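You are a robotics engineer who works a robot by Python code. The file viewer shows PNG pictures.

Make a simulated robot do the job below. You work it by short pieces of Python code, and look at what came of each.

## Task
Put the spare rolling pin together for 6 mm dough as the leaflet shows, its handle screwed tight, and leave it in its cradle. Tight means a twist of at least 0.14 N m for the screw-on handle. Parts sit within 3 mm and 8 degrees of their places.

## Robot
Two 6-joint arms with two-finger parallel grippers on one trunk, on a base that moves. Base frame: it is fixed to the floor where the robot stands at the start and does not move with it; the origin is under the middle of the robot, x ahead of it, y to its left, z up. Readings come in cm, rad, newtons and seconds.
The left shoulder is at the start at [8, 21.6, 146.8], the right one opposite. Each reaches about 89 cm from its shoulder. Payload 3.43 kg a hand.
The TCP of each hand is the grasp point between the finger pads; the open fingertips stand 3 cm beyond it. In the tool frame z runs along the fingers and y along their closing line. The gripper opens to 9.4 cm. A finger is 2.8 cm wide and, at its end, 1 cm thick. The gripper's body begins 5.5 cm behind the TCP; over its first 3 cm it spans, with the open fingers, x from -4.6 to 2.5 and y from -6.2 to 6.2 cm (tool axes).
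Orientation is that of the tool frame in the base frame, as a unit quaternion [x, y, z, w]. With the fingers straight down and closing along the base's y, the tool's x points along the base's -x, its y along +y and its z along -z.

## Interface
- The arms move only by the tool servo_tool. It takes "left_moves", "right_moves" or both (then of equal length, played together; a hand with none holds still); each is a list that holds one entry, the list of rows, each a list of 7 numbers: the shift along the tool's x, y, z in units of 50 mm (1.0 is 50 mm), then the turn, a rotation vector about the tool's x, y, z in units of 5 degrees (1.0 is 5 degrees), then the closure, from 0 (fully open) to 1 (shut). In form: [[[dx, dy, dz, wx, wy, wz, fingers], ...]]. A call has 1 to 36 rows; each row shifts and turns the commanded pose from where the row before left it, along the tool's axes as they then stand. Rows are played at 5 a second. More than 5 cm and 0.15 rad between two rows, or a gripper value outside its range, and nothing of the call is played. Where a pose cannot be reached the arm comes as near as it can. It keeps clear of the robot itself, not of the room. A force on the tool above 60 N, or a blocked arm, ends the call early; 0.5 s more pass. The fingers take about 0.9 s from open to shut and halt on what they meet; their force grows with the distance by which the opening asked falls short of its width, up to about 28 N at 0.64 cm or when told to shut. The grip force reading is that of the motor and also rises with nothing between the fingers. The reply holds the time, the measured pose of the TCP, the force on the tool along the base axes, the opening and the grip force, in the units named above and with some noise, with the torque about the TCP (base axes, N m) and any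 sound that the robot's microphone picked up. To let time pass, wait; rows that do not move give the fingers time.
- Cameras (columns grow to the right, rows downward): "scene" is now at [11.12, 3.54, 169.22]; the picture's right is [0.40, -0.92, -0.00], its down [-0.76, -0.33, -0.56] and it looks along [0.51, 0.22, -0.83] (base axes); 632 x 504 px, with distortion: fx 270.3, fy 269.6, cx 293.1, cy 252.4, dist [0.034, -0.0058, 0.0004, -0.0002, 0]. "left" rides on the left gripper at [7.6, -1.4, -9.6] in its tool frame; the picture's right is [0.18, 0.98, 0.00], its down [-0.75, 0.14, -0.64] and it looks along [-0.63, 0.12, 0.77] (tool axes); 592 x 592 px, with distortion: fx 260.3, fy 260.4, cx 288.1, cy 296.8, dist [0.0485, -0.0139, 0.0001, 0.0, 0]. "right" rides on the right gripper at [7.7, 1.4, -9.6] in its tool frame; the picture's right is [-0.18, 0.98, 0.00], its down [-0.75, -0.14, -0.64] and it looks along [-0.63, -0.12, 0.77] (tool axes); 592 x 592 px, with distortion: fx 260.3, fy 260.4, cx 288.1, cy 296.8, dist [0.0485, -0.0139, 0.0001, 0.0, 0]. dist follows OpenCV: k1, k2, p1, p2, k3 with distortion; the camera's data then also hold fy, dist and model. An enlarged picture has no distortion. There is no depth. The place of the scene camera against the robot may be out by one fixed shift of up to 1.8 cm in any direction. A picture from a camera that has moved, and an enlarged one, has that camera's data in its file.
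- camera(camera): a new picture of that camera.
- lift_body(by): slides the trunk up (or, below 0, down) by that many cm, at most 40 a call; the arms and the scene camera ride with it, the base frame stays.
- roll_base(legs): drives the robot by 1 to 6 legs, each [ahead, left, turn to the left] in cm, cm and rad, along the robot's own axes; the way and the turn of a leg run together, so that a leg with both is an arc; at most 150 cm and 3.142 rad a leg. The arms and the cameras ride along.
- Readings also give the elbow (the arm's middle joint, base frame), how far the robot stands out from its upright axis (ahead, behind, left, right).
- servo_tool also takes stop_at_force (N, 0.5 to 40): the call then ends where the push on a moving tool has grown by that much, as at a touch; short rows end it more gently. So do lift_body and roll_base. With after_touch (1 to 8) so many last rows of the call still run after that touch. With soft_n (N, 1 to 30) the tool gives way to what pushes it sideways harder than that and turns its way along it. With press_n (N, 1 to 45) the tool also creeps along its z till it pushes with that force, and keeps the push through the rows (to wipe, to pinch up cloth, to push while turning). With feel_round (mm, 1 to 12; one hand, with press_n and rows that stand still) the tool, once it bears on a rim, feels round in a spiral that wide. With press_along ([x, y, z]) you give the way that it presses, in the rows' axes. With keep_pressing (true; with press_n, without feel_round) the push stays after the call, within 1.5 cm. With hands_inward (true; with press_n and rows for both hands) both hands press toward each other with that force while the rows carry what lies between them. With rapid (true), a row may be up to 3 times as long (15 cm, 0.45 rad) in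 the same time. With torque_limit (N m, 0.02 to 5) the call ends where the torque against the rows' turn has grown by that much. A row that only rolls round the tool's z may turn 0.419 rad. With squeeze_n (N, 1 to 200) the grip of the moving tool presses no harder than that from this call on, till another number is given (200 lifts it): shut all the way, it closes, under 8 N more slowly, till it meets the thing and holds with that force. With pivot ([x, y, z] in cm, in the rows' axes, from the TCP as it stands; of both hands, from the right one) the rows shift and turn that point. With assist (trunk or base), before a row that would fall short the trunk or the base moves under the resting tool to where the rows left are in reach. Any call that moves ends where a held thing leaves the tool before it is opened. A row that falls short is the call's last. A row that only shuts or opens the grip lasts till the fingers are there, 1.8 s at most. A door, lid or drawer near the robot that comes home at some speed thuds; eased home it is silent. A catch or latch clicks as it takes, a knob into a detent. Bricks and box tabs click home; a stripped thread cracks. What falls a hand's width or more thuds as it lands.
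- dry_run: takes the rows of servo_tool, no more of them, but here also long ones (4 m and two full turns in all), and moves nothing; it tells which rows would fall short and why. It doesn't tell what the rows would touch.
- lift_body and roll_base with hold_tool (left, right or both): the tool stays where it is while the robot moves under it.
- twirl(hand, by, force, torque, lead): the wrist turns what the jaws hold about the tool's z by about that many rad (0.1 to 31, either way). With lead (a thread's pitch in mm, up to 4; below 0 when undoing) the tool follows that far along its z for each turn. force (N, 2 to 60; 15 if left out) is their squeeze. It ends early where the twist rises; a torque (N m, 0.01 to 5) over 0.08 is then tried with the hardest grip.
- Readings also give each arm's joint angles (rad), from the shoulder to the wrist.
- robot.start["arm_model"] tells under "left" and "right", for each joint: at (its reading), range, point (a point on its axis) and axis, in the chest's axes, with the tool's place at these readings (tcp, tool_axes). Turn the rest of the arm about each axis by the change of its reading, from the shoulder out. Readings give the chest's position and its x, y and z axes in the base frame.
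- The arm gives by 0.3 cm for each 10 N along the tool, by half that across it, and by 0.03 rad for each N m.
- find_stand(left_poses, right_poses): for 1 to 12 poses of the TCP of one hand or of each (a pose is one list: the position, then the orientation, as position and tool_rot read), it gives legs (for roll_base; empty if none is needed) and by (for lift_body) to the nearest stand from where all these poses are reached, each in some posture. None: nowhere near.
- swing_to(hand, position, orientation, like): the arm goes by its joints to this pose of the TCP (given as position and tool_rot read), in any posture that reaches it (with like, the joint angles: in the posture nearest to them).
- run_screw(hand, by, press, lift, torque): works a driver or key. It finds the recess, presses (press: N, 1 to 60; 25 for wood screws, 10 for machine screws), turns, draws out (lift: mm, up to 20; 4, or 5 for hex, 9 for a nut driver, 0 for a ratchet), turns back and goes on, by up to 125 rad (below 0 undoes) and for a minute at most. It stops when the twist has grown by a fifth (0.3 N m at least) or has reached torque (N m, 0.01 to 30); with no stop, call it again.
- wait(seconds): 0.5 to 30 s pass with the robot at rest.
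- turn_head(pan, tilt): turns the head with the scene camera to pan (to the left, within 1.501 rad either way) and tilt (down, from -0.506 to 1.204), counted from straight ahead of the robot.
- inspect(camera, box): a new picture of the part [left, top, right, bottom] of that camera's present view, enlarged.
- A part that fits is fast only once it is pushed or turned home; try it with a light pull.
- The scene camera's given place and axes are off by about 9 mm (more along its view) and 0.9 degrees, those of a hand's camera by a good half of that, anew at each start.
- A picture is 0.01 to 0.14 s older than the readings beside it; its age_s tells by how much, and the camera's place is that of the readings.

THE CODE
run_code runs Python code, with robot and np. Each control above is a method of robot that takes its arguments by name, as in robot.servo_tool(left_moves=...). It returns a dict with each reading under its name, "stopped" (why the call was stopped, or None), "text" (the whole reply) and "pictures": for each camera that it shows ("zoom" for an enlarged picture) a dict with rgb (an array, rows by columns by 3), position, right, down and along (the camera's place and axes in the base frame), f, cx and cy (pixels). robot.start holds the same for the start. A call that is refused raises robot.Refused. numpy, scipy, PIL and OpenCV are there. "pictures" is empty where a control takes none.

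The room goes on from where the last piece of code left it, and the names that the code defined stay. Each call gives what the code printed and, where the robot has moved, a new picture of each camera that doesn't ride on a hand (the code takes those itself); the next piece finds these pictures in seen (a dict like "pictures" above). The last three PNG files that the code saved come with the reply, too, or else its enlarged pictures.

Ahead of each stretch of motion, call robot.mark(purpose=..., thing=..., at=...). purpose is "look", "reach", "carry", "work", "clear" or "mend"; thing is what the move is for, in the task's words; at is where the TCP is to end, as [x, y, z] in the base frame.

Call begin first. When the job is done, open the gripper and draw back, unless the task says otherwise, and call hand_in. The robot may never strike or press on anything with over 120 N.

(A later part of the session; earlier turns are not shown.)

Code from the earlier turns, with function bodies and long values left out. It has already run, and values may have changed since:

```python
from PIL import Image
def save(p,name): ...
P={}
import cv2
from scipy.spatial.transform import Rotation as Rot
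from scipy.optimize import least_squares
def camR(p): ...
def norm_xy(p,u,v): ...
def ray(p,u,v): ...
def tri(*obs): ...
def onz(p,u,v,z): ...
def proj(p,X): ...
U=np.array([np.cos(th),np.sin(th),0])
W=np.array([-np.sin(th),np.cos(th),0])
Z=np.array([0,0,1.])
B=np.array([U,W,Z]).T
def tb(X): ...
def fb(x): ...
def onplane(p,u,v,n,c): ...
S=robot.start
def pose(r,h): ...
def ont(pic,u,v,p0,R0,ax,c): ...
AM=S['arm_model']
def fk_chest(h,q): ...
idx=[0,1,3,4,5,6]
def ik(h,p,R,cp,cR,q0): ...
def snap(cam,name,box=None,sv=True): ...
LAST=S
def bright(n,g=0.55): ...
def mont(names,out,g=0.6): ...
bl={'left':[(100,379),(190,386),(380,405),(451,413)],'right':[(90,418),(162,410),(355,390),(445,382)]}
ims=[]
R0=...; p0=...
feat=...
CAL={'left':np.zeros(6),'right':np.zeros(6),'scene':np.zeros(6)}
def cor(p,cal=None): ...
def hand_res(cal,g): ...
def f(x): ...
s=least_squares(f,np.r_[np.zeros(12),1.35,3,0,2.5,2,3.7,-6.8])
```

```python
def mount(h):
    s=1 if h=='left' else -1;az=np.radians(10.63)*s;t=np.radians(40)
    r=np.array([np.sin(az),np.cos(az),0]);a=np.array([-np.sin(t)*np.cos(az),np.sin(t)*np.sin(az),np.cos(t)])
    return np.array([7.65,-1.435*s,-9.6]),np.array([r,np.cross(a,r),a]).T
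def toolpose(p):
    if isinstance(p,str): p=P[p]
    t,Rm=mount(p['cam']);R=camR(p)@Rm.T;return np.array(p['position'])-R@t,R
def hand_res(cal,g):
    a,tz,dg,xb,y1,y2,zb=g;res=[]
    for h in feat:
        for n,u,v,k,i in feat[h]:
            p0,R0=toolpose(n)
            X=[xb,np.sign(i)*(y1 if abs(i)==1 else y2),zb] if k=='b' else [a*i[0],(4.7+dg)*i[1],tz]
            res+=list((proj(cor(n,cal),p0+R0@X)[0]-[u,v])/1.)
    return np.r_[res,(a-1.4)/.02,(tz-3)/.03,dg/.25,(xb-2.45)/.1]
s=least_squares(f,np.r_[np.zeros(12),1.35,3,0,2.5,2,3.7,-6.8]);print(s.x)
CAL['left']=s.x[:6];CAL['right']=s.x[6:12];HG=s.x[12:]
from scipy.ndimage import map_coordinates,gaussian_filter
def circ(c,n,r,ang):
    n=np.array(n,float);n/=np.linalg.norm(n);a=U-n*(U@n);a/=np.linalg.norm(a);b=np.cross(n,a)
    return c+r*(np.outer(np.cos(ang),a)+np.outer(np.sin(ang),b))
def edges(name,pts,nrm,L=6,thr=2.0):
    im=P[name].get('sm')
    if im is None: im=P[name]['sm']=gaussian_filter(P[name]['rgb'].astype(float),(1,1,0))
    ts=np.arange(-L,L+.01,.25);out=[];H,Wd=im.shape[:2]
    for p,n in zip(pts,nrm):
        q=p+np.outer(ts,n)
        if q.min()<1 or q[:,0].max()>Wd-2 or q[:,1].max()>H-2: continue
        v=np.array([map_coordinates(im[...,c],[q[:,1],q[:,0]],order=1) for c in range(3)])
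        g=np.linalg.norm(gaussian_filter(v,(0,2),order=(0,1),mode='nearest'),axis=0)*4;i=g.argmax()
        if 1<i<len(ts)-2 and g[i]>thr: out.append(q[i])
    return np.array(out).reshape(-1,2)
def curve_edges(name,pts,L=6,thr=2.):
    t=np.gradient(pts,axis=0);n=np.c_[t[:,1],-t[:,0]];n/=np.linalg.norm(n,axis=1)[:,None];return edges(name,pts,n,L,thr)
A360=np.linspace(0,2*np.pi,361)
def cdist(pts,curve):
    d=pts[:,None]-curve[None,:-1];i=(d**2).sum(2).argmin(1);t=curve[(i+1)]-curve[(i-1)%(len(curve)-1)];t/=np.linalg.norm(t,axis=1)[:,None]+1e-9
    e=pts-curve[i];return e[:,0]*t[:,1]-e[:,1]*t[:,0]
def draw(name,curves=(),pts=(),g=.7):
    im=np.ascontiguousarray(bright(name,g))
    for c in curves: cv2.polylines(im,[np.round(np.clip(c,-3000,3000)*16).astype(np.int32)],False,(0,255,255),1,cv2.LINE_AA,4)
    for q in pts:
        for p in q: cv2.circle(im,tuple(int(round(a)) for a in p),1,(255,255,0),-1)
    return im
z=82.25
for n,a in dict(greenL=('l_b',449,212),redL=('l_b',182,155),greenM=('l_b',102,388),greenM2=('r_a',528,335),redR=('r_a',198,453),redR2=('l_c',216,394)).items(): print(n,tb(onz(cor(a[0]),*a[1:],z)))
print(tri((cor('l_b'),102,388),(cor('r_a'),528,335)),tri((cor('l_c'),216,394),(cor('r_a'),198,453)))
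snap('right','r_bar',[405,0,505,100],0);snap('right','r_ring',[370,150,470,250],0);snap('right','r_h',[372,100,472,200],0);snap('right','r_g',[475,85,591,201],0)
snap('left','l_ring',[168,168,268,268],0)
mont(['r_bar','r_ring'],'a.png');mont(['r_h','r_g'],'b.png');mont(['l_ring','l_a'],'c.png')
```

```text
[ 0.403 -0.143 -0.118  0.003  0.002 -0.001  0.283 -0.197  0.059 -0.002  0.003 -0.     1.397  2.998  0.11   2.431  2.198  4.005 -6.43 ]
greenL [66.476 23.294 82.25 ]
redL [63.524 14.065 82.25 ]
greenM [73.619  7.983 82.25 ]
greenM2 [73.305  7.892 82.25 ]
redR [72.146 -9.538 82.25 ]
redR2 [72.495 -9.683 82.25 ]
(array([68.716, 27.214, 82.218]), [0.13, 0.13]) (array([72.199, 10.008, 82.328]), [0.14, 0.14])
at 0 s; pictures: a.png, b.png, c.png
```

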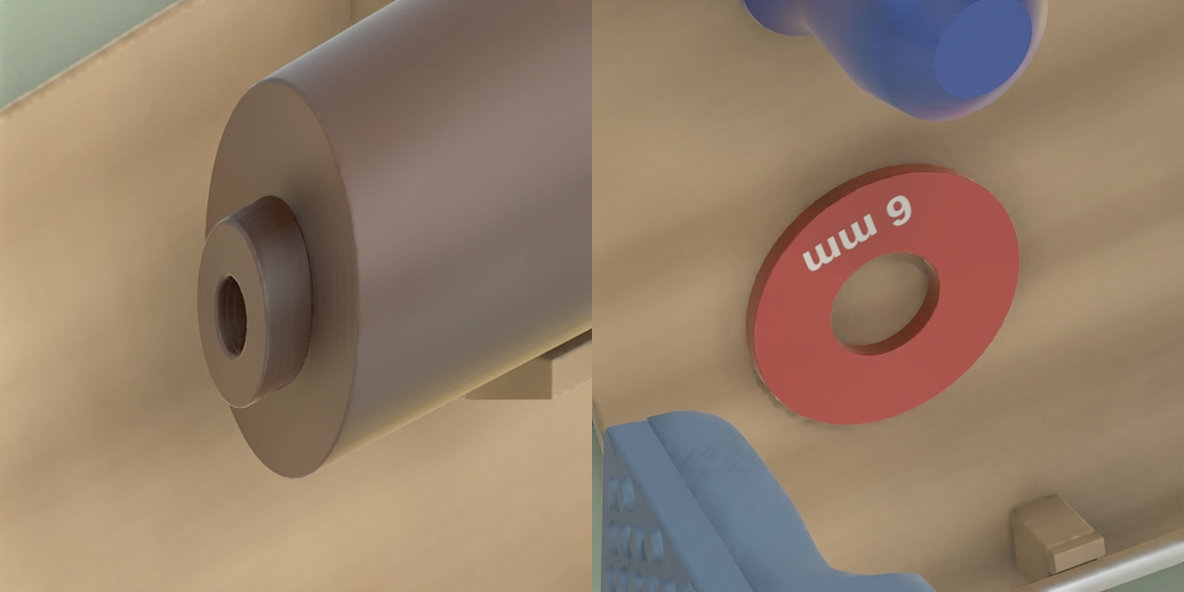

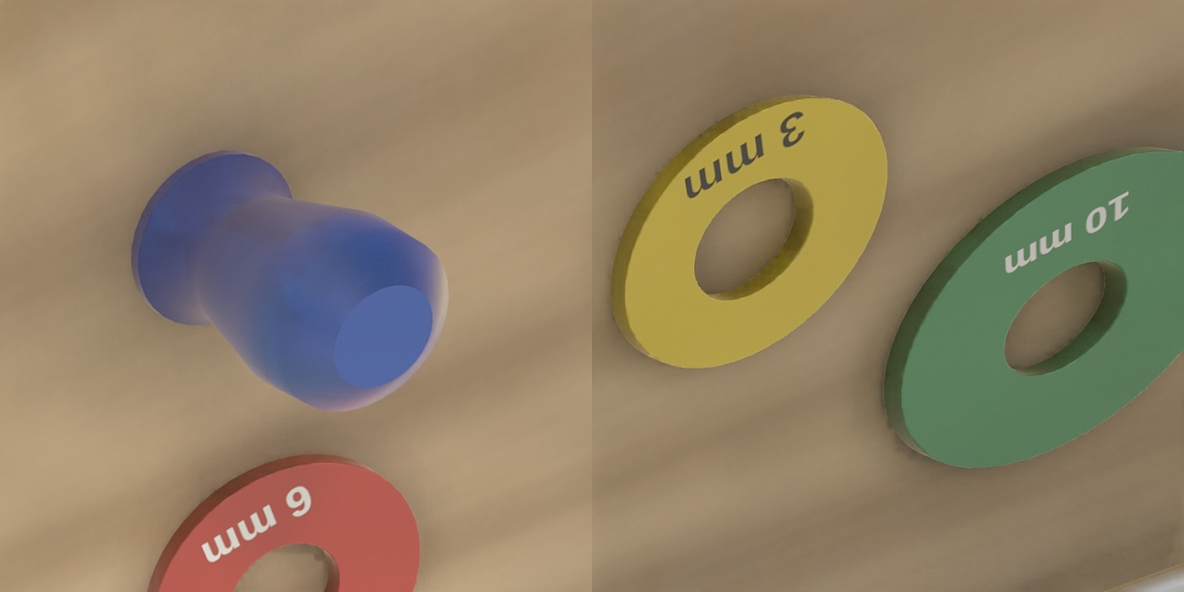

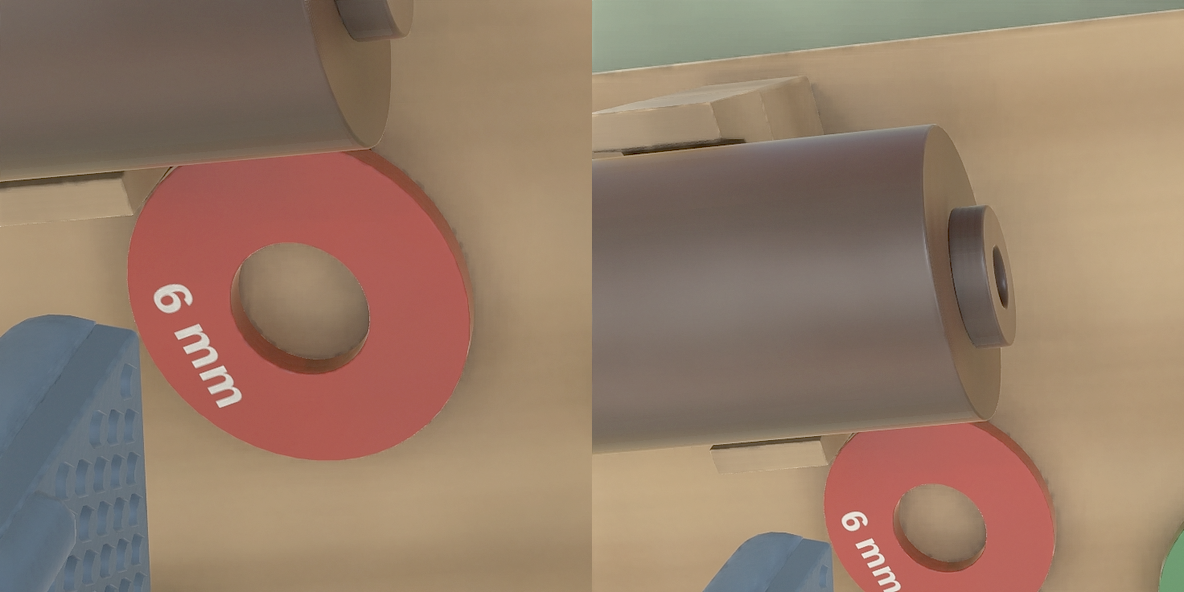

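```python
G=dict(zr=82.25,tr=.6,Ro=3.15,Ri=1.26,uL=63.5,wL=14.05,uR=72.3,wR=-9.6,uG=73.5,wG=7.95,uY=67.9,wY=.9,uGL=66.5,wGL=23.3,
       ub=56.7,yaw=0.,zb=86.6,wbl=17.,wbr=-6.5,rs=1.2,ls=.6,rb=.5)
def bax(g): return W*np.cos(g['yaw'])-U*np.sin(g['yaw'])
def bpt(g,w): return fb([g['ub'],5,g['zb']])+bax(g)*(w-5)
def model(g,k):
    kind,part=k.split('.')
    if kind in('L','R','G','Y','GL'):
        c=fb([g['u'+kind],g['w'+kind],g['zr']]);Ro=g['Ro']+{'G':.4,'GL':.4,'Y':-.3}.get(kind,0)
        return {'o':(c,Z,Ro),'i':(c,Z,g['Ri']),'ib':(c-Z*g['tr'],Z,g['Ri']),'ob':(c-Z*g['tr'],Z,Ro)}[part]
    s=1 if kind=='BL' else -1;w=g['wbl'] if s>0 else g['wbr'];a=bax(g)
    return {'o':(bpt(g,w),a,g['Ro']-.6),'s':(bpt(g,w+s*g['ls']),a,g['rs']),'s0':(bpt(g,w),a,g['rs']),'b':(bpt(g,w+s*g['ls']),a,g['rb'])}[part]
OBS=[('r_ring','R.o',[(163,335),(258,424),(427,260),(343,172)]),('r_ring','R.i',[(240,320),(275,356),(348,287),(313,252)]),('r_ring','R.ib',[(338,280),(268,347)]),
('l_ring','L.o',[(128,275),(328,461),(470,315),(357,151),(170,168)]),('l_ring','L.i',[(230,298),(310,375),(370,318),(290,242)]),('l_ring','L.ib',[(239,285),(318,360)]),
('l_c','R.o',[(117,362),(162,326),(265,456),(305,391)]),('l_c','R.i',[(176,382),(197,367),(256,405),(235,421)]),
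('r_g','Y.o',[(32,300),(105,368),(295,170),(222,97)]),('r_g','Y.i',[(102,267),(137,300),(221,212),(188,178)]),
('r_g','G.o',[(307,392),(392,468),(565,151)]),('r_g','G.i',[(413,348),(442,376),(535,289),(505,261)]),
('l_b','G.o',[(183,398),(124,448),(100,323)]),('l_b','G.i',[(74,382),(110,411),(131,393),(95,366)]),
('l_b','GL.o',[(354,213),(447,294),(545,205),(449,121)]),('l_b','GL.i',[(415,213),(449,244),(483,212),(449,182)]),
('l_a','BL.o',[(340,125),(331,180),(346,305),(395,420),(408,375),(382,200)]),('l_a','BL.s',[(395,206),(390,232),(424,315),(417,345)]),('l_a','BL.s0',[(356,235),(362,209),(383,346)]),('l_a','BL.b',[(404,246),(401,260),(415,292),(412,308)]),
('r_bar','BR.o',[(270,77),(205,232),(359,300),(296,478)]),('r_bar','BR.s',[(226,217),(198,300),(266,330),(240,408)]),('r_bar','BR.s0',[(272,196),(313,300)]),('r_bar','BR.b',[(229,273),(216,310),(247,322),(234,357)]),
('s_b','R.o',[(321,115),(390,57),(459,113)]),('s_b','R.i',[(362,114),(390,90),(418,114),(390,137)]),('s_b','Y.o',[(85,161),(149,108),(212,161),(149,214)]),
('s_a','L.o',[(260,188),(340,123),(418,188)]),('s_a','L.i',[(307,188),(339,161),(371,188)]),('s_a','GL.o',[(38,100),(130,25),(122,171)]),('s_a','GL.i',[(95,98),(127,71),(157,97),(125,123)]),
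('s_c','G.o',[(222,348),(278,303),(335,348),(278,394)]),
('s_a','BL.o',[(213,201),(190,295),(195,335)]),('s_a','BL.s',[(180,278),(183,297),(191,234)]),('s_b','BR.o',[(321,299),(308,423)]),('s_b','BR.s',[(333,334),(327,392)])]
SIG={'left':[.3]*3+[.005]*3,'right':[.3]*3+[.005]*3,'scene':[1.]*3+[.01]*3}
def bundle(obs,show=True,fix=()):
    global G,HG
    keys=[k for k in G if k not in fix];nk=len(keys)
    def unpack(x): return {**G,**dict(zip(keys,x[:nk]))},{'left':x[nk:nk+6],'right':x[nk+6:nk+12],'scene':x[nk+12:nk+18]},x[nk+18:]
    def f(x):
        g,cal,hg=unpack(x);res=[]
        for n,k,pts in obs:
            res.append(cdist(np.array(pts,float),proj(cor(n,cal),circ(*model(g,k),A360)))/max(1,np.sqrt(len(pts)/12)))
        return np.concatenate(res+[hand_res(cal,hg)]+[cal[c]/SIG[c] for c in cal])
    s=least_squares(f,np.r_[[G[k] for k in keys],CAL['left'],CAL['right'],CAL['scene'],HG],loss='soft_l1',x_scale='jac',max_nfev=40)
    G,cal,HG=unpack(s.x);CAL.update(cal);sd=np.sqrt(np.diag(np.linalg.pinv(s.jac.T@s.jac)))
    if show: print({k:(round(float(G[k]),3),round(float(e),3)) for k,e in zip(keys,sd)},CAL,HG,np.std(s.fun))
bundle(OBS)
def overlay(n,ks): return draw(n,[proj(cor(n),circ(*model(G,k),A360)) for k in ks])
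mont([overlay('r_bar',['BR.o','BR.s','BR.s0','BR.b']),overlay('l_a',['BL.o','BL.s','BL.s0','BL.b','L.o','L.i','L.ib'])],'a.png')
mont([overlay('r_ring',['R.o','R.i','R.ib']),overlay('l_c',['R.o','R.i','Y.o'])],'b.png')
```

```text
{'zr': (82.352, 0.161), 'tr': (0.586, 0.04), 'Ro': (3.101, 0.006), 'Ri': (1.264, 0.005), 'uL': (63.414, 0.099), 'wL': (14.098, 0.023), 'uR': (72.267, 0.114), 'wR': (-9.537, 0.045), 'uG': (73.446, 0.115), 'wG': (7.985, 0.041), 'uY': (68.14, 0.109), 'wY': (0.943, 0.043), 'uGL': (66.404, 0.102), 'wGL': (23.304, 0.029), 'ub': (56.474, 0.093), 'yaw': (0.001, 0.001), 'zb': (87.452, 0.164), 'wbl': (17.426, 0.023), 'wbr': (-6.586, 0.046), 'rs': (1.182, 0.01), 'ls': (0.651, 0.009), 'rb': (0.534, 0.008)} {'left': array([ 0.416, -0.089, -0.22 ,  0.007,  0.001,  0.   ]), 'right': array([ 0.272, -0.169, -0.038, -0.003,  0.004,  0.   ]), 'scene': array([ 0.422, -0.722, -0.864, -0.003,  0.013, -0.006])} [ 1.404  3.001  0.145  2.465  2.2    4.009 -6.519] 1.0013623048761506
at 0 s; pictures: a.png, b.png
```

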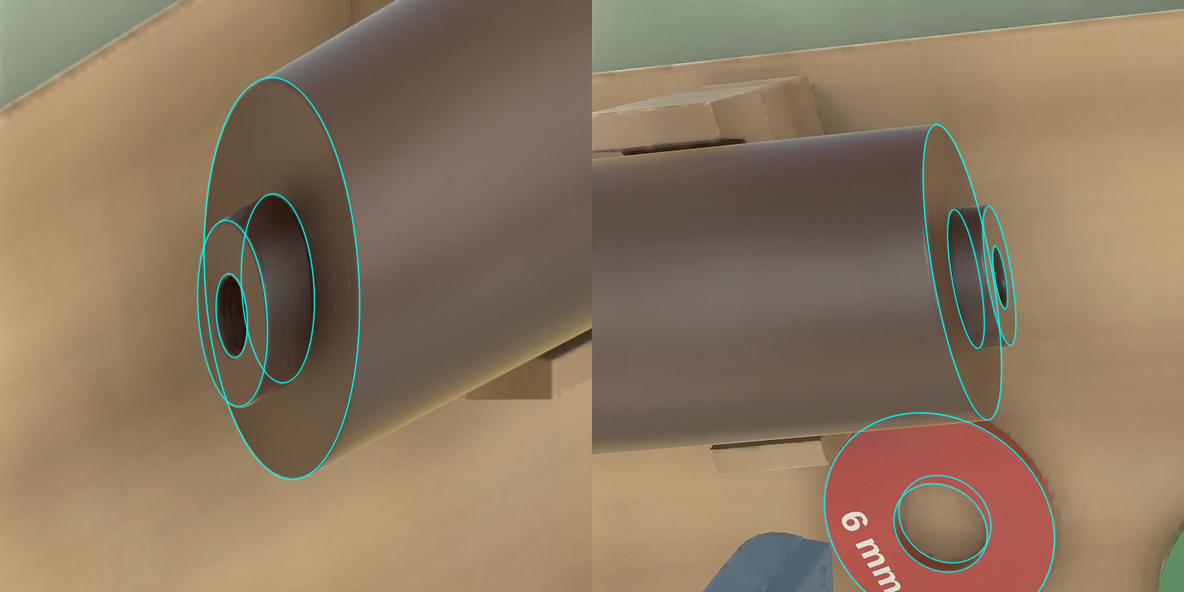

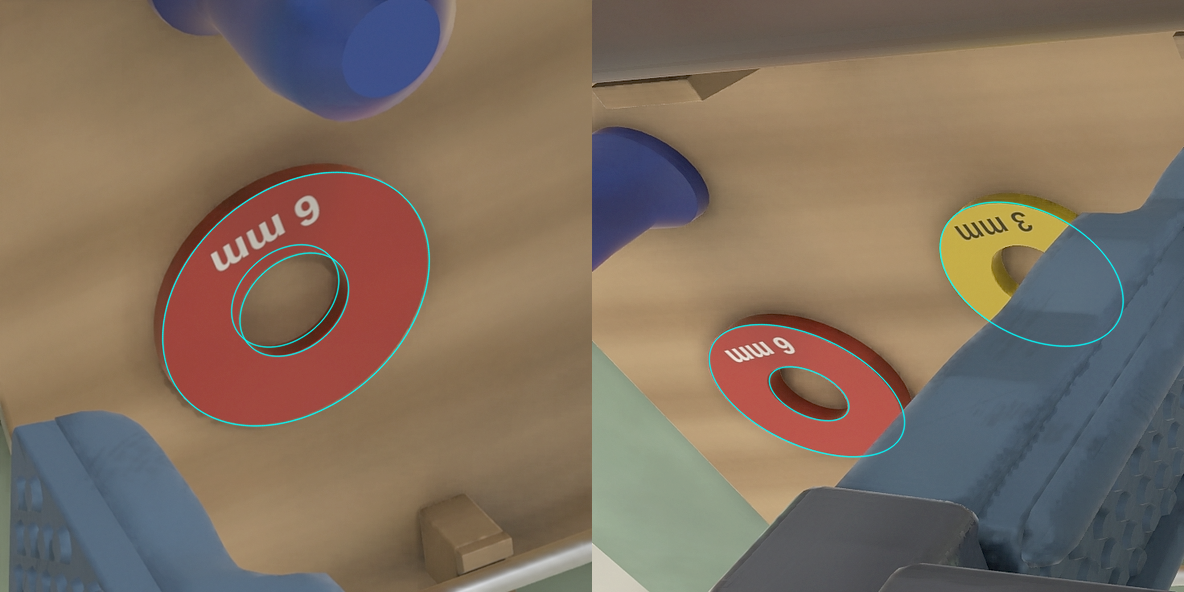

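```python
def T(*obs): 
    X,e=tri(*[(cor(o[0]),o[1],o[2]) for o in obs]);return tb(X),e
def OZ(n,u,v,z): return tb(onz(cor(n),u,v,z))
def OW(n,u,v,w): return tb(onplane(cor(n),u,v,W,w))
def OU(n,u,v,c): return tb(onplane(cor(n),u,v,U,c))
print('handle top',T(('s_b',412,178),('r_h',384,336)),'base',OZ('r_h',214,239,82.05),OZ('s_b',382,281,82.05))
print('flange',OZ('s_b',345,280,82),OZ('s_b',419,282,82),'belly',OZ('s_b',368,200,88.8),OZ('s_b',442,206,88.8))
print('axle thread start',T(('s_c',561,267),('r_f1',403,182)))
for z in (84.5,85,85.5):
    print(z,'root',OZ('l_b',315,530,z),OZ('s_c',165,220,z),'end',OZ('l_b',508,520,z),'mid',OZ('l_b',0,546,z),OZ('r_a',591,452,z),'tip',OZ('s_c',579,268,z))
print('cradle',OZ('l_a',119,449,86.5),OZ('l_a',229,440,86.5),OZ('l_a',128,472,86),OZ('l_a',236,464,86),OZ('l_a',213,76,81.75),OZ('s_a',303,434,81.75),OZ('s_a',366,437,81.75),OZ('s_b',142,474,81.75),OZ('s_b',200,481,81.75))
print('cradle far top',T(('l_a',236,464),('s_a',326,205)),OW('l_a',236,464,12.9),OW('l_a',128,472,10.5),OW('r_bar',551,399,-2.1),OW('r_bar',551,359,-2.1),OW('r_bar',465,398,-2.1))
print('board',OZ('l0',348,79,81.75),OZ('l0',337,329,81.75),OZ('r0',326,68,81.75),OZ('r0',370,221,81.75))
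print('table',T(('s0',383.5,312),('r0',237,103)),T(('s0',378,212.5),('r0',351,333)),OZ('l0',0,82,80.4),OZ('l0',591,19,80.4))
print('leaflet',OZ('l_d',75,73,80.5),OZ('l_d',591,10,80.5),OW('l_d',150,400,30),OZ('l_d',50,395,80.5),OZ('s_leaf2',85,335,80.5),OW('s0',99,183,73.5))
snap('scene','s_t',[335,275,395,323],0);snap('scene','s_ax',[300,210,350,250],0);snap('left','l_ax',[240,290,340,390],0)
mont(['s_t','s_ax'],'a.png');mont(['l_ax'],'b.png')
```

```text
handle top (array([63.815, -9.683, 90.391]), [0.07, 0.07]) base [63.815 -9.684 82.05 ] [63.702 -9.691 82.05 ]
flange [63.544 -8.109 82.   ] [ 63.918 -11.284  82.   ] belly [63.444 -8.172 88.8  ] [ 63.606 -11.175  88.8  ]
axle thread start (array([80.942, -9.07 , 84.414]), [0.02, 0.02])
84.5 root [80.878 16.363 84.5  ] [80.88  16.508 84.5  ] end [80.929 25.285 84.5  ] mid [80.769  1.364 84.5  ] [80.972 10.707 84.5  ] tip [ 80.986 -10.202  84.5  ]
85 root [80.31  16.486 85.   ] [80.478 16.412 85.   ] end [80.36  25.232 85.   ] mid [80.203  1.784 85.   ] [80.559 10.273 85.   ] tip [ 80.583 -10.143  85.   ]
85.5 root [79.743 16.609 85.5  ] [80.076 16.316 85.5  ] end [79.792 25.178 85.5  ] mid [79.638  2.204 85.5  ] [80.147  9.838 85.5  ] tip [ 80.18  -10.083  85.5  ]
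cradle [59.491 10.783 86.5  ] [59.499 13.272 86.5  ] [60.175 10.531 86.   ] [60.199 13.057 86.   ] [53.304 13.548 81.75 ] [53.123 13.578 81.75 ] [53.345 11.242 81.75 ] [53.306 -0.444 81.75 ] [53.344 -2.835 81.75 ]
cradle far top (array([59.713, 13.632, 87.424]), [0.01, 0.01]) [60.33  12.9   85.609] [60.195 10.5   85.938] [60.054 -2.1   86.192] [59.504 -2.1   86.177] [60.028 -2.1   83.652]
board [52.853 27.418 81.75 ] [82.384 27.711 81.75 ] [ 52.862 -16.579  81.75 ] [ 72.342 -16.51   81.75 ]
table (array([ 51.139, -27.272,  80.745]), [0.04, 0.04]) (array([ 99.054, -27.251,  79.256]), [0.17, 0.17]) [50.857 -1.791 80.4  ] [50.953 45.858 80.4  ]
leaflet [57.635 29.949 80.5  ] [57.116 49.732 80.5  ] [64.607 30.    93.728] [73.989 30.316 80.5  ] [56.622 72.219 80.5  ] [ 72.677  73.5   105.708]
at 0 s; pictures: a.png, b.png
```

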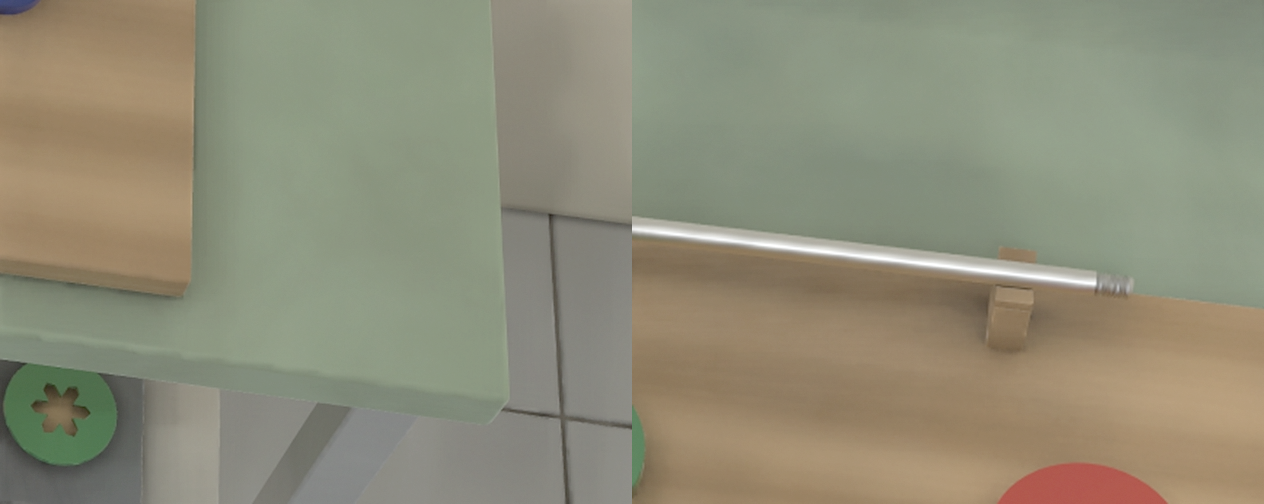

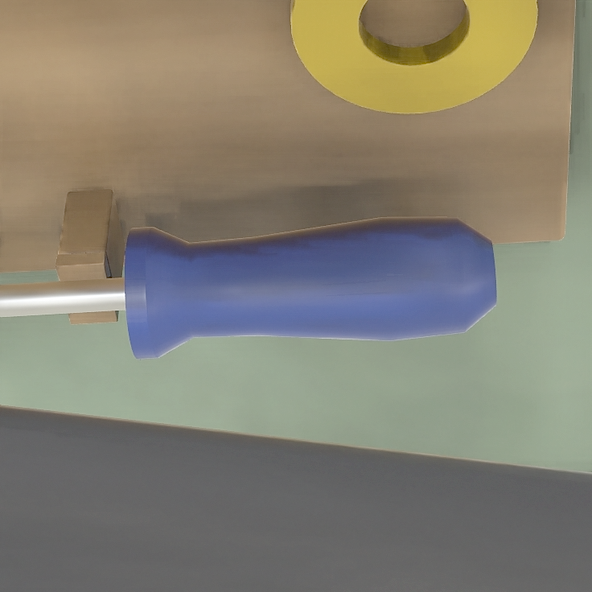

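```python
def Rax(a,deg): return Rot.from_rotvec(np.array(a,float)*np.radians(deg)).as_matrix()
RD=np.array([-U,W,-Z]).T   # tool down, closing along w
AL=35
R_L1=Rax(W,AL)@RD
R_L2=Rax(U,-(90-AL))@Rax(Z,-90)@RD
R_R1=Rax(U,-AL)@Rax(Z,90)@RD
R_R2=Rax(U,(90-AL))@Rax(Z,90)@RD
for R in (R_L1,R_L2,R_R1,R_R2): print((B.T@R).T.round(2).tolist())
sa,ca=np.sin(np.radians(AL)),np.cos(np.radians(AL))
nT=np.array([-sa,0,ca]);eT=np.array([ca,0,sa])
ringT=np.array([-1.4,0,3.0])-nT*0.24+eT*0.12
print(ringT)
def at(pt,R,off): return fb(pt)-R@np.array(off,float),R
def RA(beta,rho): return Rax(W,-rho)@Rax(U,-beta)@Rax(Z,-90)@RD
RH=lambda roll: Rax(W,roll)@Rax(U,90)@Rax(Z,-90)@RD
poses={'left':[at([63.4,14.1,82.05],R_L1,ringT),at([64.5,15,91],R_L1,ringT),at([56.5,20,87.45],R_L2,ringT),at([80.9,22.4,84.45],RA(0,5),[0,0,.8]),at([80.9,20,90],RA(0,10),[0,0,.8]),at([56.5,52,87.45],RA(0,50),[0,0,.8]),at([56.5,24,87.45],RA(0,50),[0,0,.8])],
'right':[at([72.3,-9.5,82.05],R_R1,ringT),at([72.3,-12,94],R_R1,ringT),at([56.5,-9,87.45],R_R2,ringT),at([63.8,-9.7,96],RD,[0,0,0]),at([56.5,-17,87.45],RH(-90),[0,0,0]),at([56.5,-15,87.45],RH(0),[0,0,0]),at([56.5,-15,87.45],RH(90),[0,0,0])]}
def evalb(ub,wb,zc,hd=0,verbose=False):
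    cp=fb([ub,wb,zc]);cR=Rax(Z,15.4+hd);worst=9
    for h in poses:
        q=np.array(S[h+'_joint angles']);rg=np.array(AM[h]['range'])[idx]
        for p,R in poses[h]:
            q,e=ik(h,p,R,cp,cR,q);m=min((q[idx]-rg[:,0]).min(),(rg[:,1]-q[idx]).min(),q[3]-.3)-e
            if verbose: print(h,q,round(e,2),round(m,2),'elbow',tb(cp+cR@fk_chest(h,q)[2][3]).round(0))
            worst=min(worst,m)
    return worst
for ub in (14,17,20):
    for wb in (-8,-4,0):
        print(ub,wb,[round(evalb(ub,wb,zc),2) for zc in (134,138,142,146.7)])
evalb(20,-4,140,verbose=True)
```

```text
[[-0.82, 0.0, 0.57], [0.0, 1.0, -0.0], [-0.57, -0.0, -0.82]]
[[-0.0, 0.57, -0.82], [1.0, 0.0, -0.0], [-0.0, -0.82, -0.57]]
[[-0.0, -0.82, 0.57], [-1.0, 0.0, -0.0], [0.0, -0.57, -0.82]]
[[-0.0, -0.57, -0.82], [-1.0, 0.0, 0.0], [0.0, 0.82, -0.57]]
[-1.164  0.     2.872]
14 -8 [np.float64(-9.38), np.float64(-12.35), np.float64(-3.26), np.float64(-4.72)]
14 -4 [np.float64(-10.62), np.float64(-5.01), np.float64(-3.23), np.float64(-4.33)]
14 0 [np.float64(-11.68), np.float64(-4.78), np.float64(-2.97), np.float64(-5.26)]
17 -8 [np.float64(-10.7), np.float64(-8.77), np.float64(-12.85), np.float64(-11.22)]
17 -4 [np.float64(-11.97), np.float64(-9.99), np.float64(-5.25), np.float64(-12.21)]
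17 0 [np.float64(-13.07), np.float64(-11.04), np.float64(-4.99), np.float64(-13.0)]
20 -8 [np.float64(-13.37), np.float64(-10.81), np.float64(-7.2), np.float64(-12.79)]
20 -4 [np.float64(-13.33), np.float64(-10.78), np.float64(-7.17), np.float64(-13.83)]
20 0 [np.float64(-13.07), np.float64(-12.27), np.float64(-6.92), np.float64(-3.62)]
left [-0.072  0.409  0.     1.018  0.049 -2.007  0.081] 2.54 -2.54 elbow [ 46.  16. 108.]
left [-0.053  0.999  0.     0.035  0.031 -1.916  0.045] 7.79 -8.06 elbow [ 60.  16. 124.]
left [ 0.653  0.71   0.     0.035  0.716 -1.834 -2.57 ] 9.87 -10.14 elbow [ 49.  34. 115.]
left [ 0.095  0.464  0.     1.109  0.008 -1.487 -1.666] 0.0 0.52 elbow [ 47.  19. 109.]
left [ 0.05   0.398  0.     1.38   0.009 -1.604 -1.619] 0.0 0.4 elbow [ 45.  18. 108.]
left [ 1.23   0.028  0.     1.573  0.837 -1.332 -2.895] 0.0 0.11 elbow [ 30.  22. 104.]
left [ 0.486 -0.6    0.     2.07   0.559 -0.74  -2.331] 0.0 0.5 elbow [ 13.   9. 108.]
right [-0.572  0.55   0.     0.845 -0.511 -1.734 -0.996] 0.0 0.27 elbow [ 47. -14. 111.]
right [-0.533  0.451  0.     1.356 -0.611 -2.007 -1.266] 1.71 -1.71 elbow [ 44. -16. 109.]
right [ 0.113 -0.185  0.     1.752  0.956 -1.662 -1.639] 0.0 0.35 elbow [ 25. -25. 104.]
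right [-0.417  0.136  0.     1.912 -0.    -2.007  0.417] 1.01 -1.01 elbow [ 36. -22. 105.]
right [ 0.396 -0.008  0.     1.159  1.402 -1.931 -0.45 ] 0.0 0.08 elbow [ 31. -27. 104.]
right [ 0.335 -0.029  0.     1.183  1.431 -1.876  1.133] 0.0 0.13 elbow [ 30. -26. 104.]
right [ 0.335 -0.029  0.     1.183  1.431 -1.876  2.704] 0.0 0.13 elbow [ 30. -26. 104.]
at 0 s; pictures: none, as the robot has not moved
```

```python
def setal(AL,rhoL=45,rhoR=20,yawR=90):
    global sa,ca,nT,eT,ringT,R_L1,R_L2,R_R1,R_R2,poses
    sa,ca=np.sin(np.radians(AL)),np.cos(np.radians(AL))
    nT=np.array([-sa,0,ca]);eT=np.array([ca,0,sa]);ringT=np.array([-1.4,0,3.0])-nT*0.24+eT*0.12
    R_L1=Rax(W,AL)@RD;R_L2=RA(90-AL,rhoL)
    R_R1=Rax(Z,yawR-90)@Rax(U,-AL)@Rax(Z,90)@RD;R_R2=Rax(W,-rhoR)@Rax(U,(90-AL))@Rax(Z,90)@RD
    poses={'left':[at([63.4,14.1,82.05],R_L1,ringT),at([63.6,14.1,84],R_L1,ringT),at([56.5,20,87.45],R_L2,ringT),at([80.9,22.4,84.45],RA(0,5),[0,0,.8]),at([80.9,20,90],RA(0,10),[0,0,.8]),at([56.5,52,87.45],RA(0,40),[0,0,.8]),at([56.5,24,87.45],RA(0,25),[0,0,.8])],
'right':[at([72.3,-9.5,82.05],R_R1,ringT),at([72.3,-9.5,88],R_R1,ringT),at([56.5,-9,87.45],R_R2,ringT),at([63.8,-9.7,96],RD,[0,0,0]),at([56.5,-17,87.45],RH(-90),[0,0,0]),at([56.5,-15,87.45],RH(0),[0,0,0]),at([56.5,-15,87.45],RH(90),[0,0,0])]}
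setal(32)
for ub in (19,21,23):
    for wb in (-4,-1,2):
        print(ub,wb,[round(float(evalb(ub,wb,zc)),2) for zc in (143,145,146.7,148.5)])
evalb(22,-2,146.7,verbose=True)
```

```text
19 -4 [-0.92, 0.03, -0.54, -1.39]
19 -1 [-0.7, 0.04, 0.1, -0.83]
19 2 [-0.34, 0.03, -0.28, -1.33]
21 -4 [-1.73, -0.06, 0.04, -0.47]
21 -1 [-1.51, 0.01, 0.07, -0.25]
21 2 [-1.16, -0.15, 0.05, -0.76]
23 -4 [-2.37, -0.75, 0.02, -0.62]
23 -1 [-2.16, -0.54, 0.04, -0.1]
23 2 [-1.88, -1.05, 0.0, -0.3]
left [-0.121  0.328  0.     1.004  0.068 -1.886  0.124] 0.0 0.12 elbow [ 45.  18. 114.]
left [-0.121  0.312  0.     1.091  0.069 -1.958  0.129] 0.0 0.05 elbow [ 45.  18. 113.]
left [ 0.846 -0.114  0.     1.32   1.046 -1.8   -2.95 ] 0.0 0.05 elbow [ 30.  19. 110.]
left [ 0.058  0.438  0.     0.936  0.005 -1.288 -1.63 ] 0.0 0.64 elbow [ 49.  21. 115.]
left [ 0.009  0.334  0.     1.267  0.002 -1.427 -1.58 ] 0.0 0.58 elbow [ 45.  20. 114.]
left [ 1.194 -0.002  0.     1.477  0.679 -1.257 -2.909] 0.0 0.09 elbow [ 31.  23. 110.]
left [ 0.248 -0.476  0.     1.972  0.118 -1.075 -1.853] 0.0 0.59 elbow [ 17.  16. 113.]
right [-0.541  0.507  0.     0.714 -0.472 -1.537 -0.937] 0.0 0.41 elbow [ 48. -13. 117.]
right [-0.541  0.419  0.     1.056 -0.481 -1.763 -1.054] 0.0 0.24 elbow [ 46. -14. 115.]
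right [ 0.254 -0.267  0.     1.547  1.058 -1.464 -2.25 ] 0.0 0.54 elbow [ 24. -22. 111.]
right [-0.389  0.039  0.     1.831 -0.    -1.871  0.389] 0.0 0.14 elbow [ 35. -22. 111.]
right [ 0.484  0.141  0.     0.702  1.234 -1.925 -0.789] 0.0 0.08 elbow [ 38. -28. 111.]
right [ 0.423  0.107  0.     0.749  1.283 -1.886  0.81 ] 0.0 0.12 elbow [ 37. -27. 111.]
right [ 0.423  0.107  0.     0.749  1.284 -1.886  2.381] 0.0 0.12 elbow [ 37. -27. 111.]
at 0 s; pictures: none, as the robot has not moved
```

```python
from scipy.spatial.transform import Slerp
def now(h):
    p=dict(robot.camera(camera=h)['pictures'][h]);p['cam']=h;return toolpose(p)
GRIP={'left':0.,'right':0.}
def clo(gap): return float(np.clip(1-gap/9.4,0,1))
def path(start,wps,smooth=0.):
    ps=np.array([start[0]]+[w[0] for w in wps]);Rs=Rot.from_matrix([start[1]]+[w[1] for w in wps])
    d=np.maximum(np.linalg.norm(np.diff(ps,axis=0),axis=1)/4.,(Rs[:-1].inv()*Rs[1:]).magnitude()/.135)+1e-6
    t=np.r_[0,np.cumsum(d)];Tt=t[-1];ts=np.linspace(0,Tt,401)
    pp=np.array([np.interp(ts,t,ps[:,i]) for i in range(3)]).T;qq=Slerp(t,Rs)(np.clip(ts,0,Tt)).as_quat()
    for i in range(1,len(qq)):
        if qq[i]@qq[i-1]<0: qq[i]*=-1
    X=np.c_[pp,qq]
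    if smooth>0:
        Xp=np.r_[2*X[0]-X[:0:-1],X,2*X[-1]-X[-2::-1]];X=gaussian_filter(Xp,(smooth/Tt*400,0))[400:801]
    def fn(s):
        x=np.array([np.interp(s*400,np.arange(401),X[:,i]) for i in range(7)]);return x[:3],Rot.from_quat(x[3:]).as_matrix()
    return fn,Tt
def prof(n):
    k=min(3,n//3);v=np.ones(n)
    for i in range(k): v[i]=v[-1-i]=(i+1)/(k+1)
    return np.cumsum(v)/v.sum()
def rows_from(start,ps,gs):
    rows=[];p,R=start
    for (p2,R2),g in zip(ps,gs):
        rows.append([float(a) for a in np.r_[(p2-p)@R/5,Rot.from_matrix(R.T@R2).as_rotvec()/np.radians(5),g]]);p,R=p2,R2
    return rows
def plan(left=None,right=None,gl=None,gr=None,n=None,smooth=.6,hold=0):
    hs={h:(w,g) for h,w,g in (('left',left,gl),('right',right,gr)) if w is not None}
    st={h:now(h) for h in hs};fs={h:path(st[h],hs[h][0],smooth if len(hs[h][0])>1 else 0) for h in hs}
    Tt=max(f[1] for f in fs.values());n=n or (int(np.ceil(Tt))+min(3,int(np.ceil(Tt))))
    kw={};tr={}
    for h in hs:
        ss=prof(n);tr[h]=[fs[h][0](s) for s in ss];g=GRIP[h] if hs[h][1] is None else hs[h][1]
        kw[h+'_moves']=[rows_from(st[h],tr[h],[g]*n)+[[0.]*6+[g]]*hold]
    return kw,tr
def rep(r,hs=('left','right')):
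    global LAST;LAST=r
    print('t',r['t'],'stopped:',r['stopped'],[l for l in r['text'].split('\n') if not any(l.startswith(k) for k in ('left_','right_','t:','trunk','robot x','stands','chest','head'))])
    for h in hs:
        p,R=now(h);print(' ',h,'tcp',tb(p),'F',tb(r[h+'_ft_force']).round(1),'T',tb(r[h+'_wrist_torque']).round(2),'gap',r[h+'_finger_gap'],r[h+'_grip_force'],'q',r[h+'_joint angles'])
def play(kw,**o):
    r=robot.servo_tool(**kw,**o)
    for k in kw: GRIP[k[:-6]]=kw[k][0][-1][6]
    rep(r,[k[:-6] for k in kw]);return r
kw,tr=plan(left=[(np.array([45.5,14.8,95.5]),Rax([0,1,0],4)@np.diag([-1.,1,-1]))],right=[(np.array([52.3,-11.5,97.]),Rax([1,0,0],-15)@Rax(Z,90)@np.diag([-1.,1,-1]))],gl=clo(7.5),gr=clo(7.5))
print(robot.dry_run(**kw)['text'],len(kw['left_moves'][0]))
```

```text
every row is in reach 15
at 0 s; pictures: scene
```

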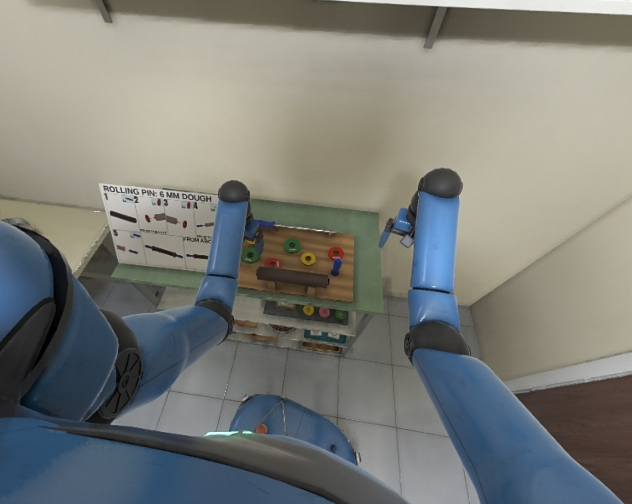

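```python
print(OZ('s0',290,349,0),OZ('s0',290,349,15),OZ('s0',342,357,0),OZ('s0',155,309,0))
assert OZ('s0',290,349,15)[0]>47
robot.mark(purpose='reach',thing='6 mm rings',at=[45.5,14.8,95.5])
r=play(kw)
snap('left','l1');snap('right','r1')
mont(['l1','r1'],'a.png',1)
```

```text
[54.104  5.624  0.   ] [50.382  5.134 15.   ] [ 54.059 -25.939   0.   ] [66.961 96.752  0.   ]
t 3.5 stopped: None ["left joints allow a turn about the tool's z of: [3.142, -2.793]", "right joints allow a turn about the tool's z of: [4.189, -1.571]"]
  left tcp [47.641  2.194 95.528] F [-0.7 -0.7  0.3] T [0.   0.   0.03] gap 7.5 0.1 q [-0.173, 0.113, 0.0, 1.723, 0.014, -1.902, 0.18]
  right tcp [ 47.396 -24.94   96.992] F [-0.4  0.1  0.9] T [ 0.01 -0.    0.02] gap 7.48 0.0 q [-0.333, 0.323, 0.0, 1.466, -0.257, -1.864, -1.302]
at 4 s; pictures: scene, l1.png, r1.png, a.png
```

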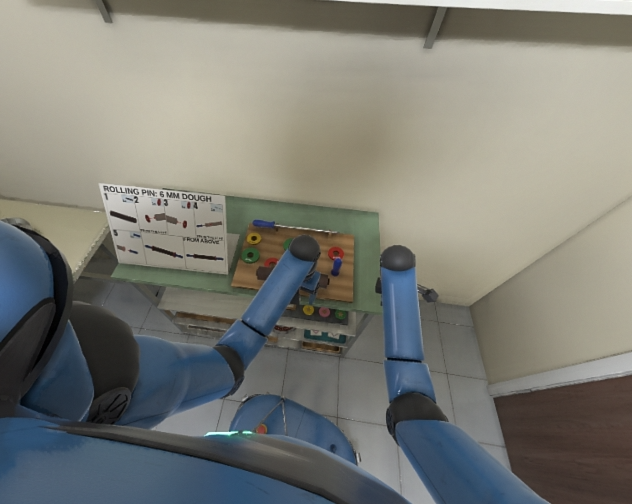

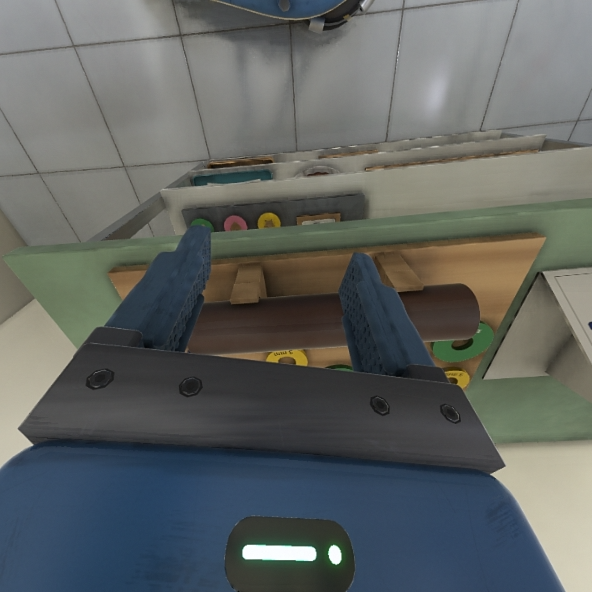

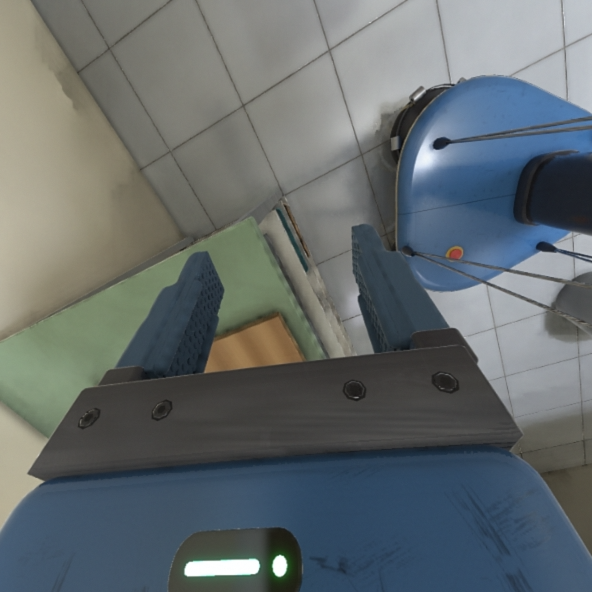

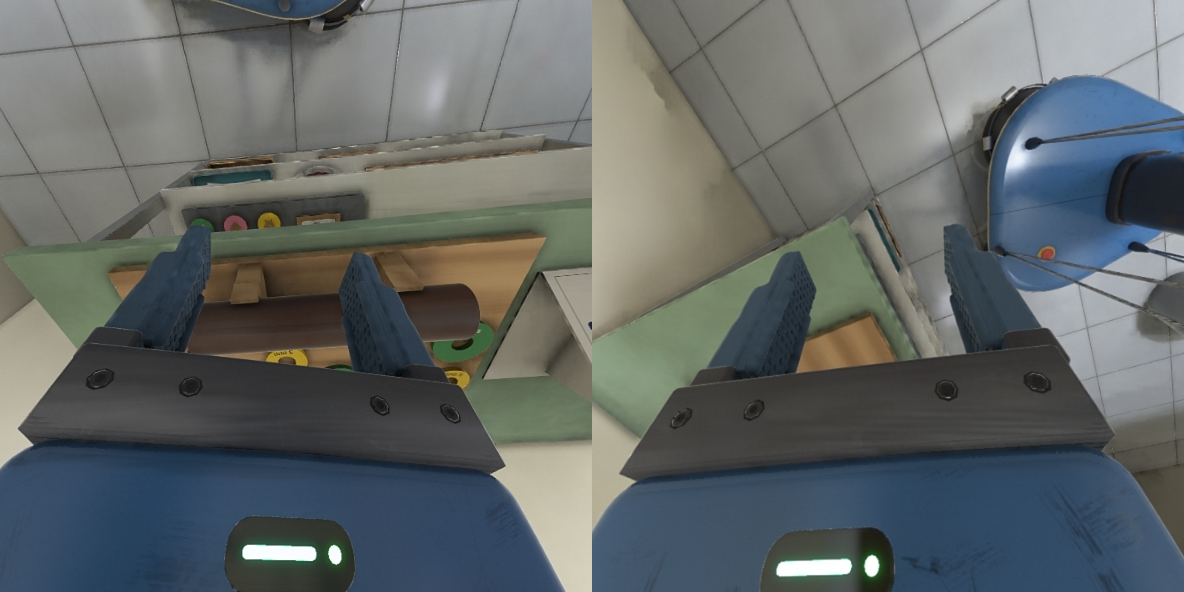

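```python
snap('scene','s_leaf3',[150,185,240,280],0);mont(['s_leaf3'],'a.png',1)
robot.mark(purpose='reach',thing='6 mm rings',at=fb([65.5,14.1,95.5]).tolist())
r=robot.roll_base(legs=[[20,2.2,0.269]]);rep(r);print(r['robot x, y, heading'],tb(r['chest position']),r['chest axes'],r['stands out'])
snap('left','l2',None,0);snap('right','r2',None,0)
mont(['l2','r2'],'b.png',1)
```

```text
t 6.1 stopped: None []
  left tcp [65.466 14.258 95.458] F [-0.4  0.1  0.1] T [0.   0.01 0.02] gap 7.5 0.0 q [-0.173, 0.113, 0.0, 1.723, 0.014, -1.902, 0.178]
  right tcp [ 72.307 -12.081  97.028] F [0.9 0.4 0.6] T [-0.02  0.04 -0.04] gap 7.48 0.1 q [-0.335, 0.325, 0.0, 1.463, -0.257, -1.862, -1.299]
[19.41, 4.9, 0.272] [ 19.911  -0.506 146.7  ] [[0.9643, 0.2647, 0.0009], [-0.2647, 0.9643, 0.0001], [-0.0009, -0.0003, 1.0]] [57.5, 38.7, 35.8, 34.5]
at 6 s; pictures: scene, a.png, b.png
```

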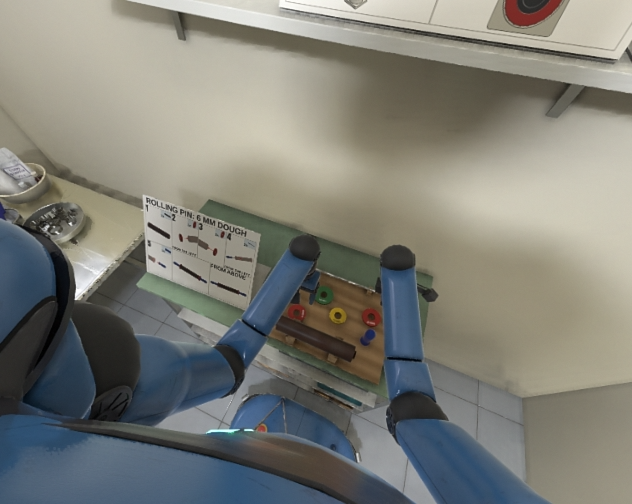

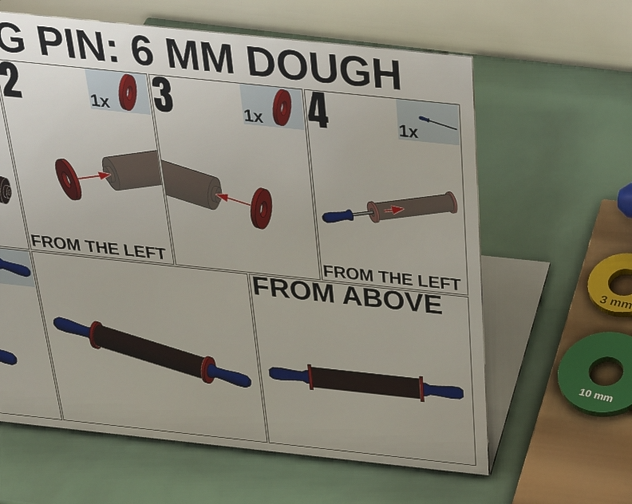

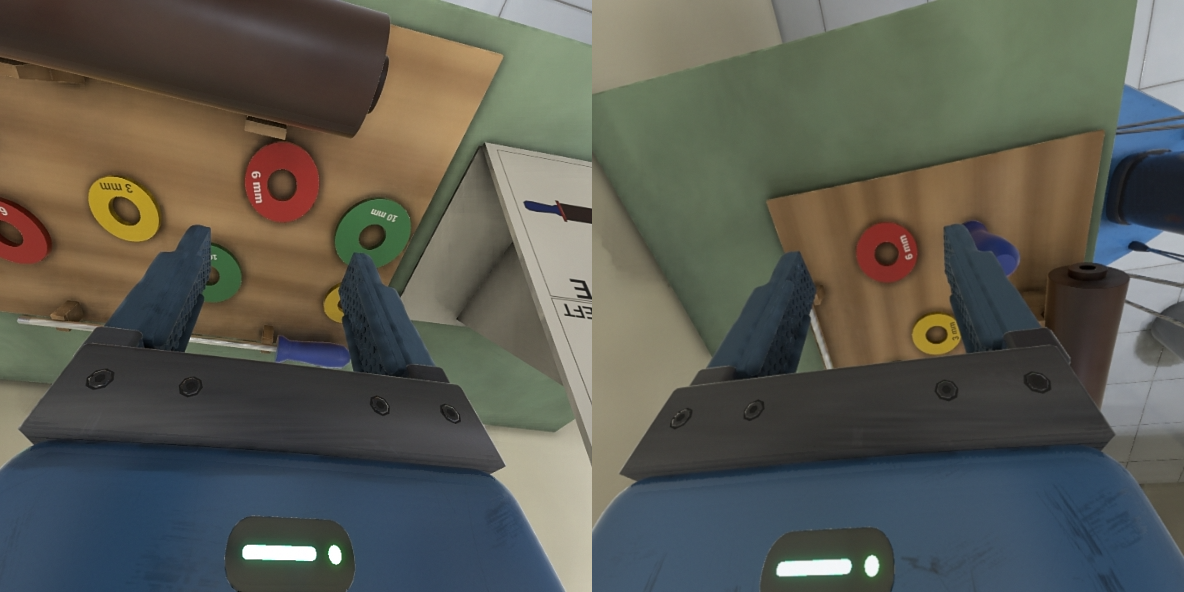

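```python
snap('scene','s_card',[270,0,631,120],0);mont(['s_card'],'a.png',1)
def zoomat(cam,name,X,size=100):
    p=dict(robot.camera(camera=cam)['pictures'][cam]);p['cam']=cam
    uv=proj(cor(p),X);H,Wd=p['rgb'].shape[:2]
    c=(uv.min(0)+uv.max(0))/2;s=max(size,(uv.max(0)-uv.min(0)).max()*1.15)/2
    sx=s*Wd/H if cam=='scene' else s
    c=np.clip(c,[sx,s],[Wd-1-sx,H-1-s]);return snap(cam,name,[c[0]-sx,c[1]-s,c[0]+sx,c[1]+s],0)
def zk(cam,name,k,size=90): return zoomat(cam,name,circ(*model(G,k),A360),size)
zk('left','l2_L','L.o');zk('left','l2_Y','Y.o');zk('left','l2_GL','GL.o');zk('right','r2_R','R.o');zk('right','r2_Y','Y.o');zk('right','r2_B','BR.o')
mont([overlay('l2_L',['L.o','L.i']),overlay('l2_Y',['Y.o','Y.i'])],'b.png')
mont([overlay('r2_R',['R.o','R.i']),overlay('r2_B',['BR.o','BR.s','BR.s0','BR.b'])],'c.png')
```

```text
at 6 s; pictures: a.png, b.png, c.png
```

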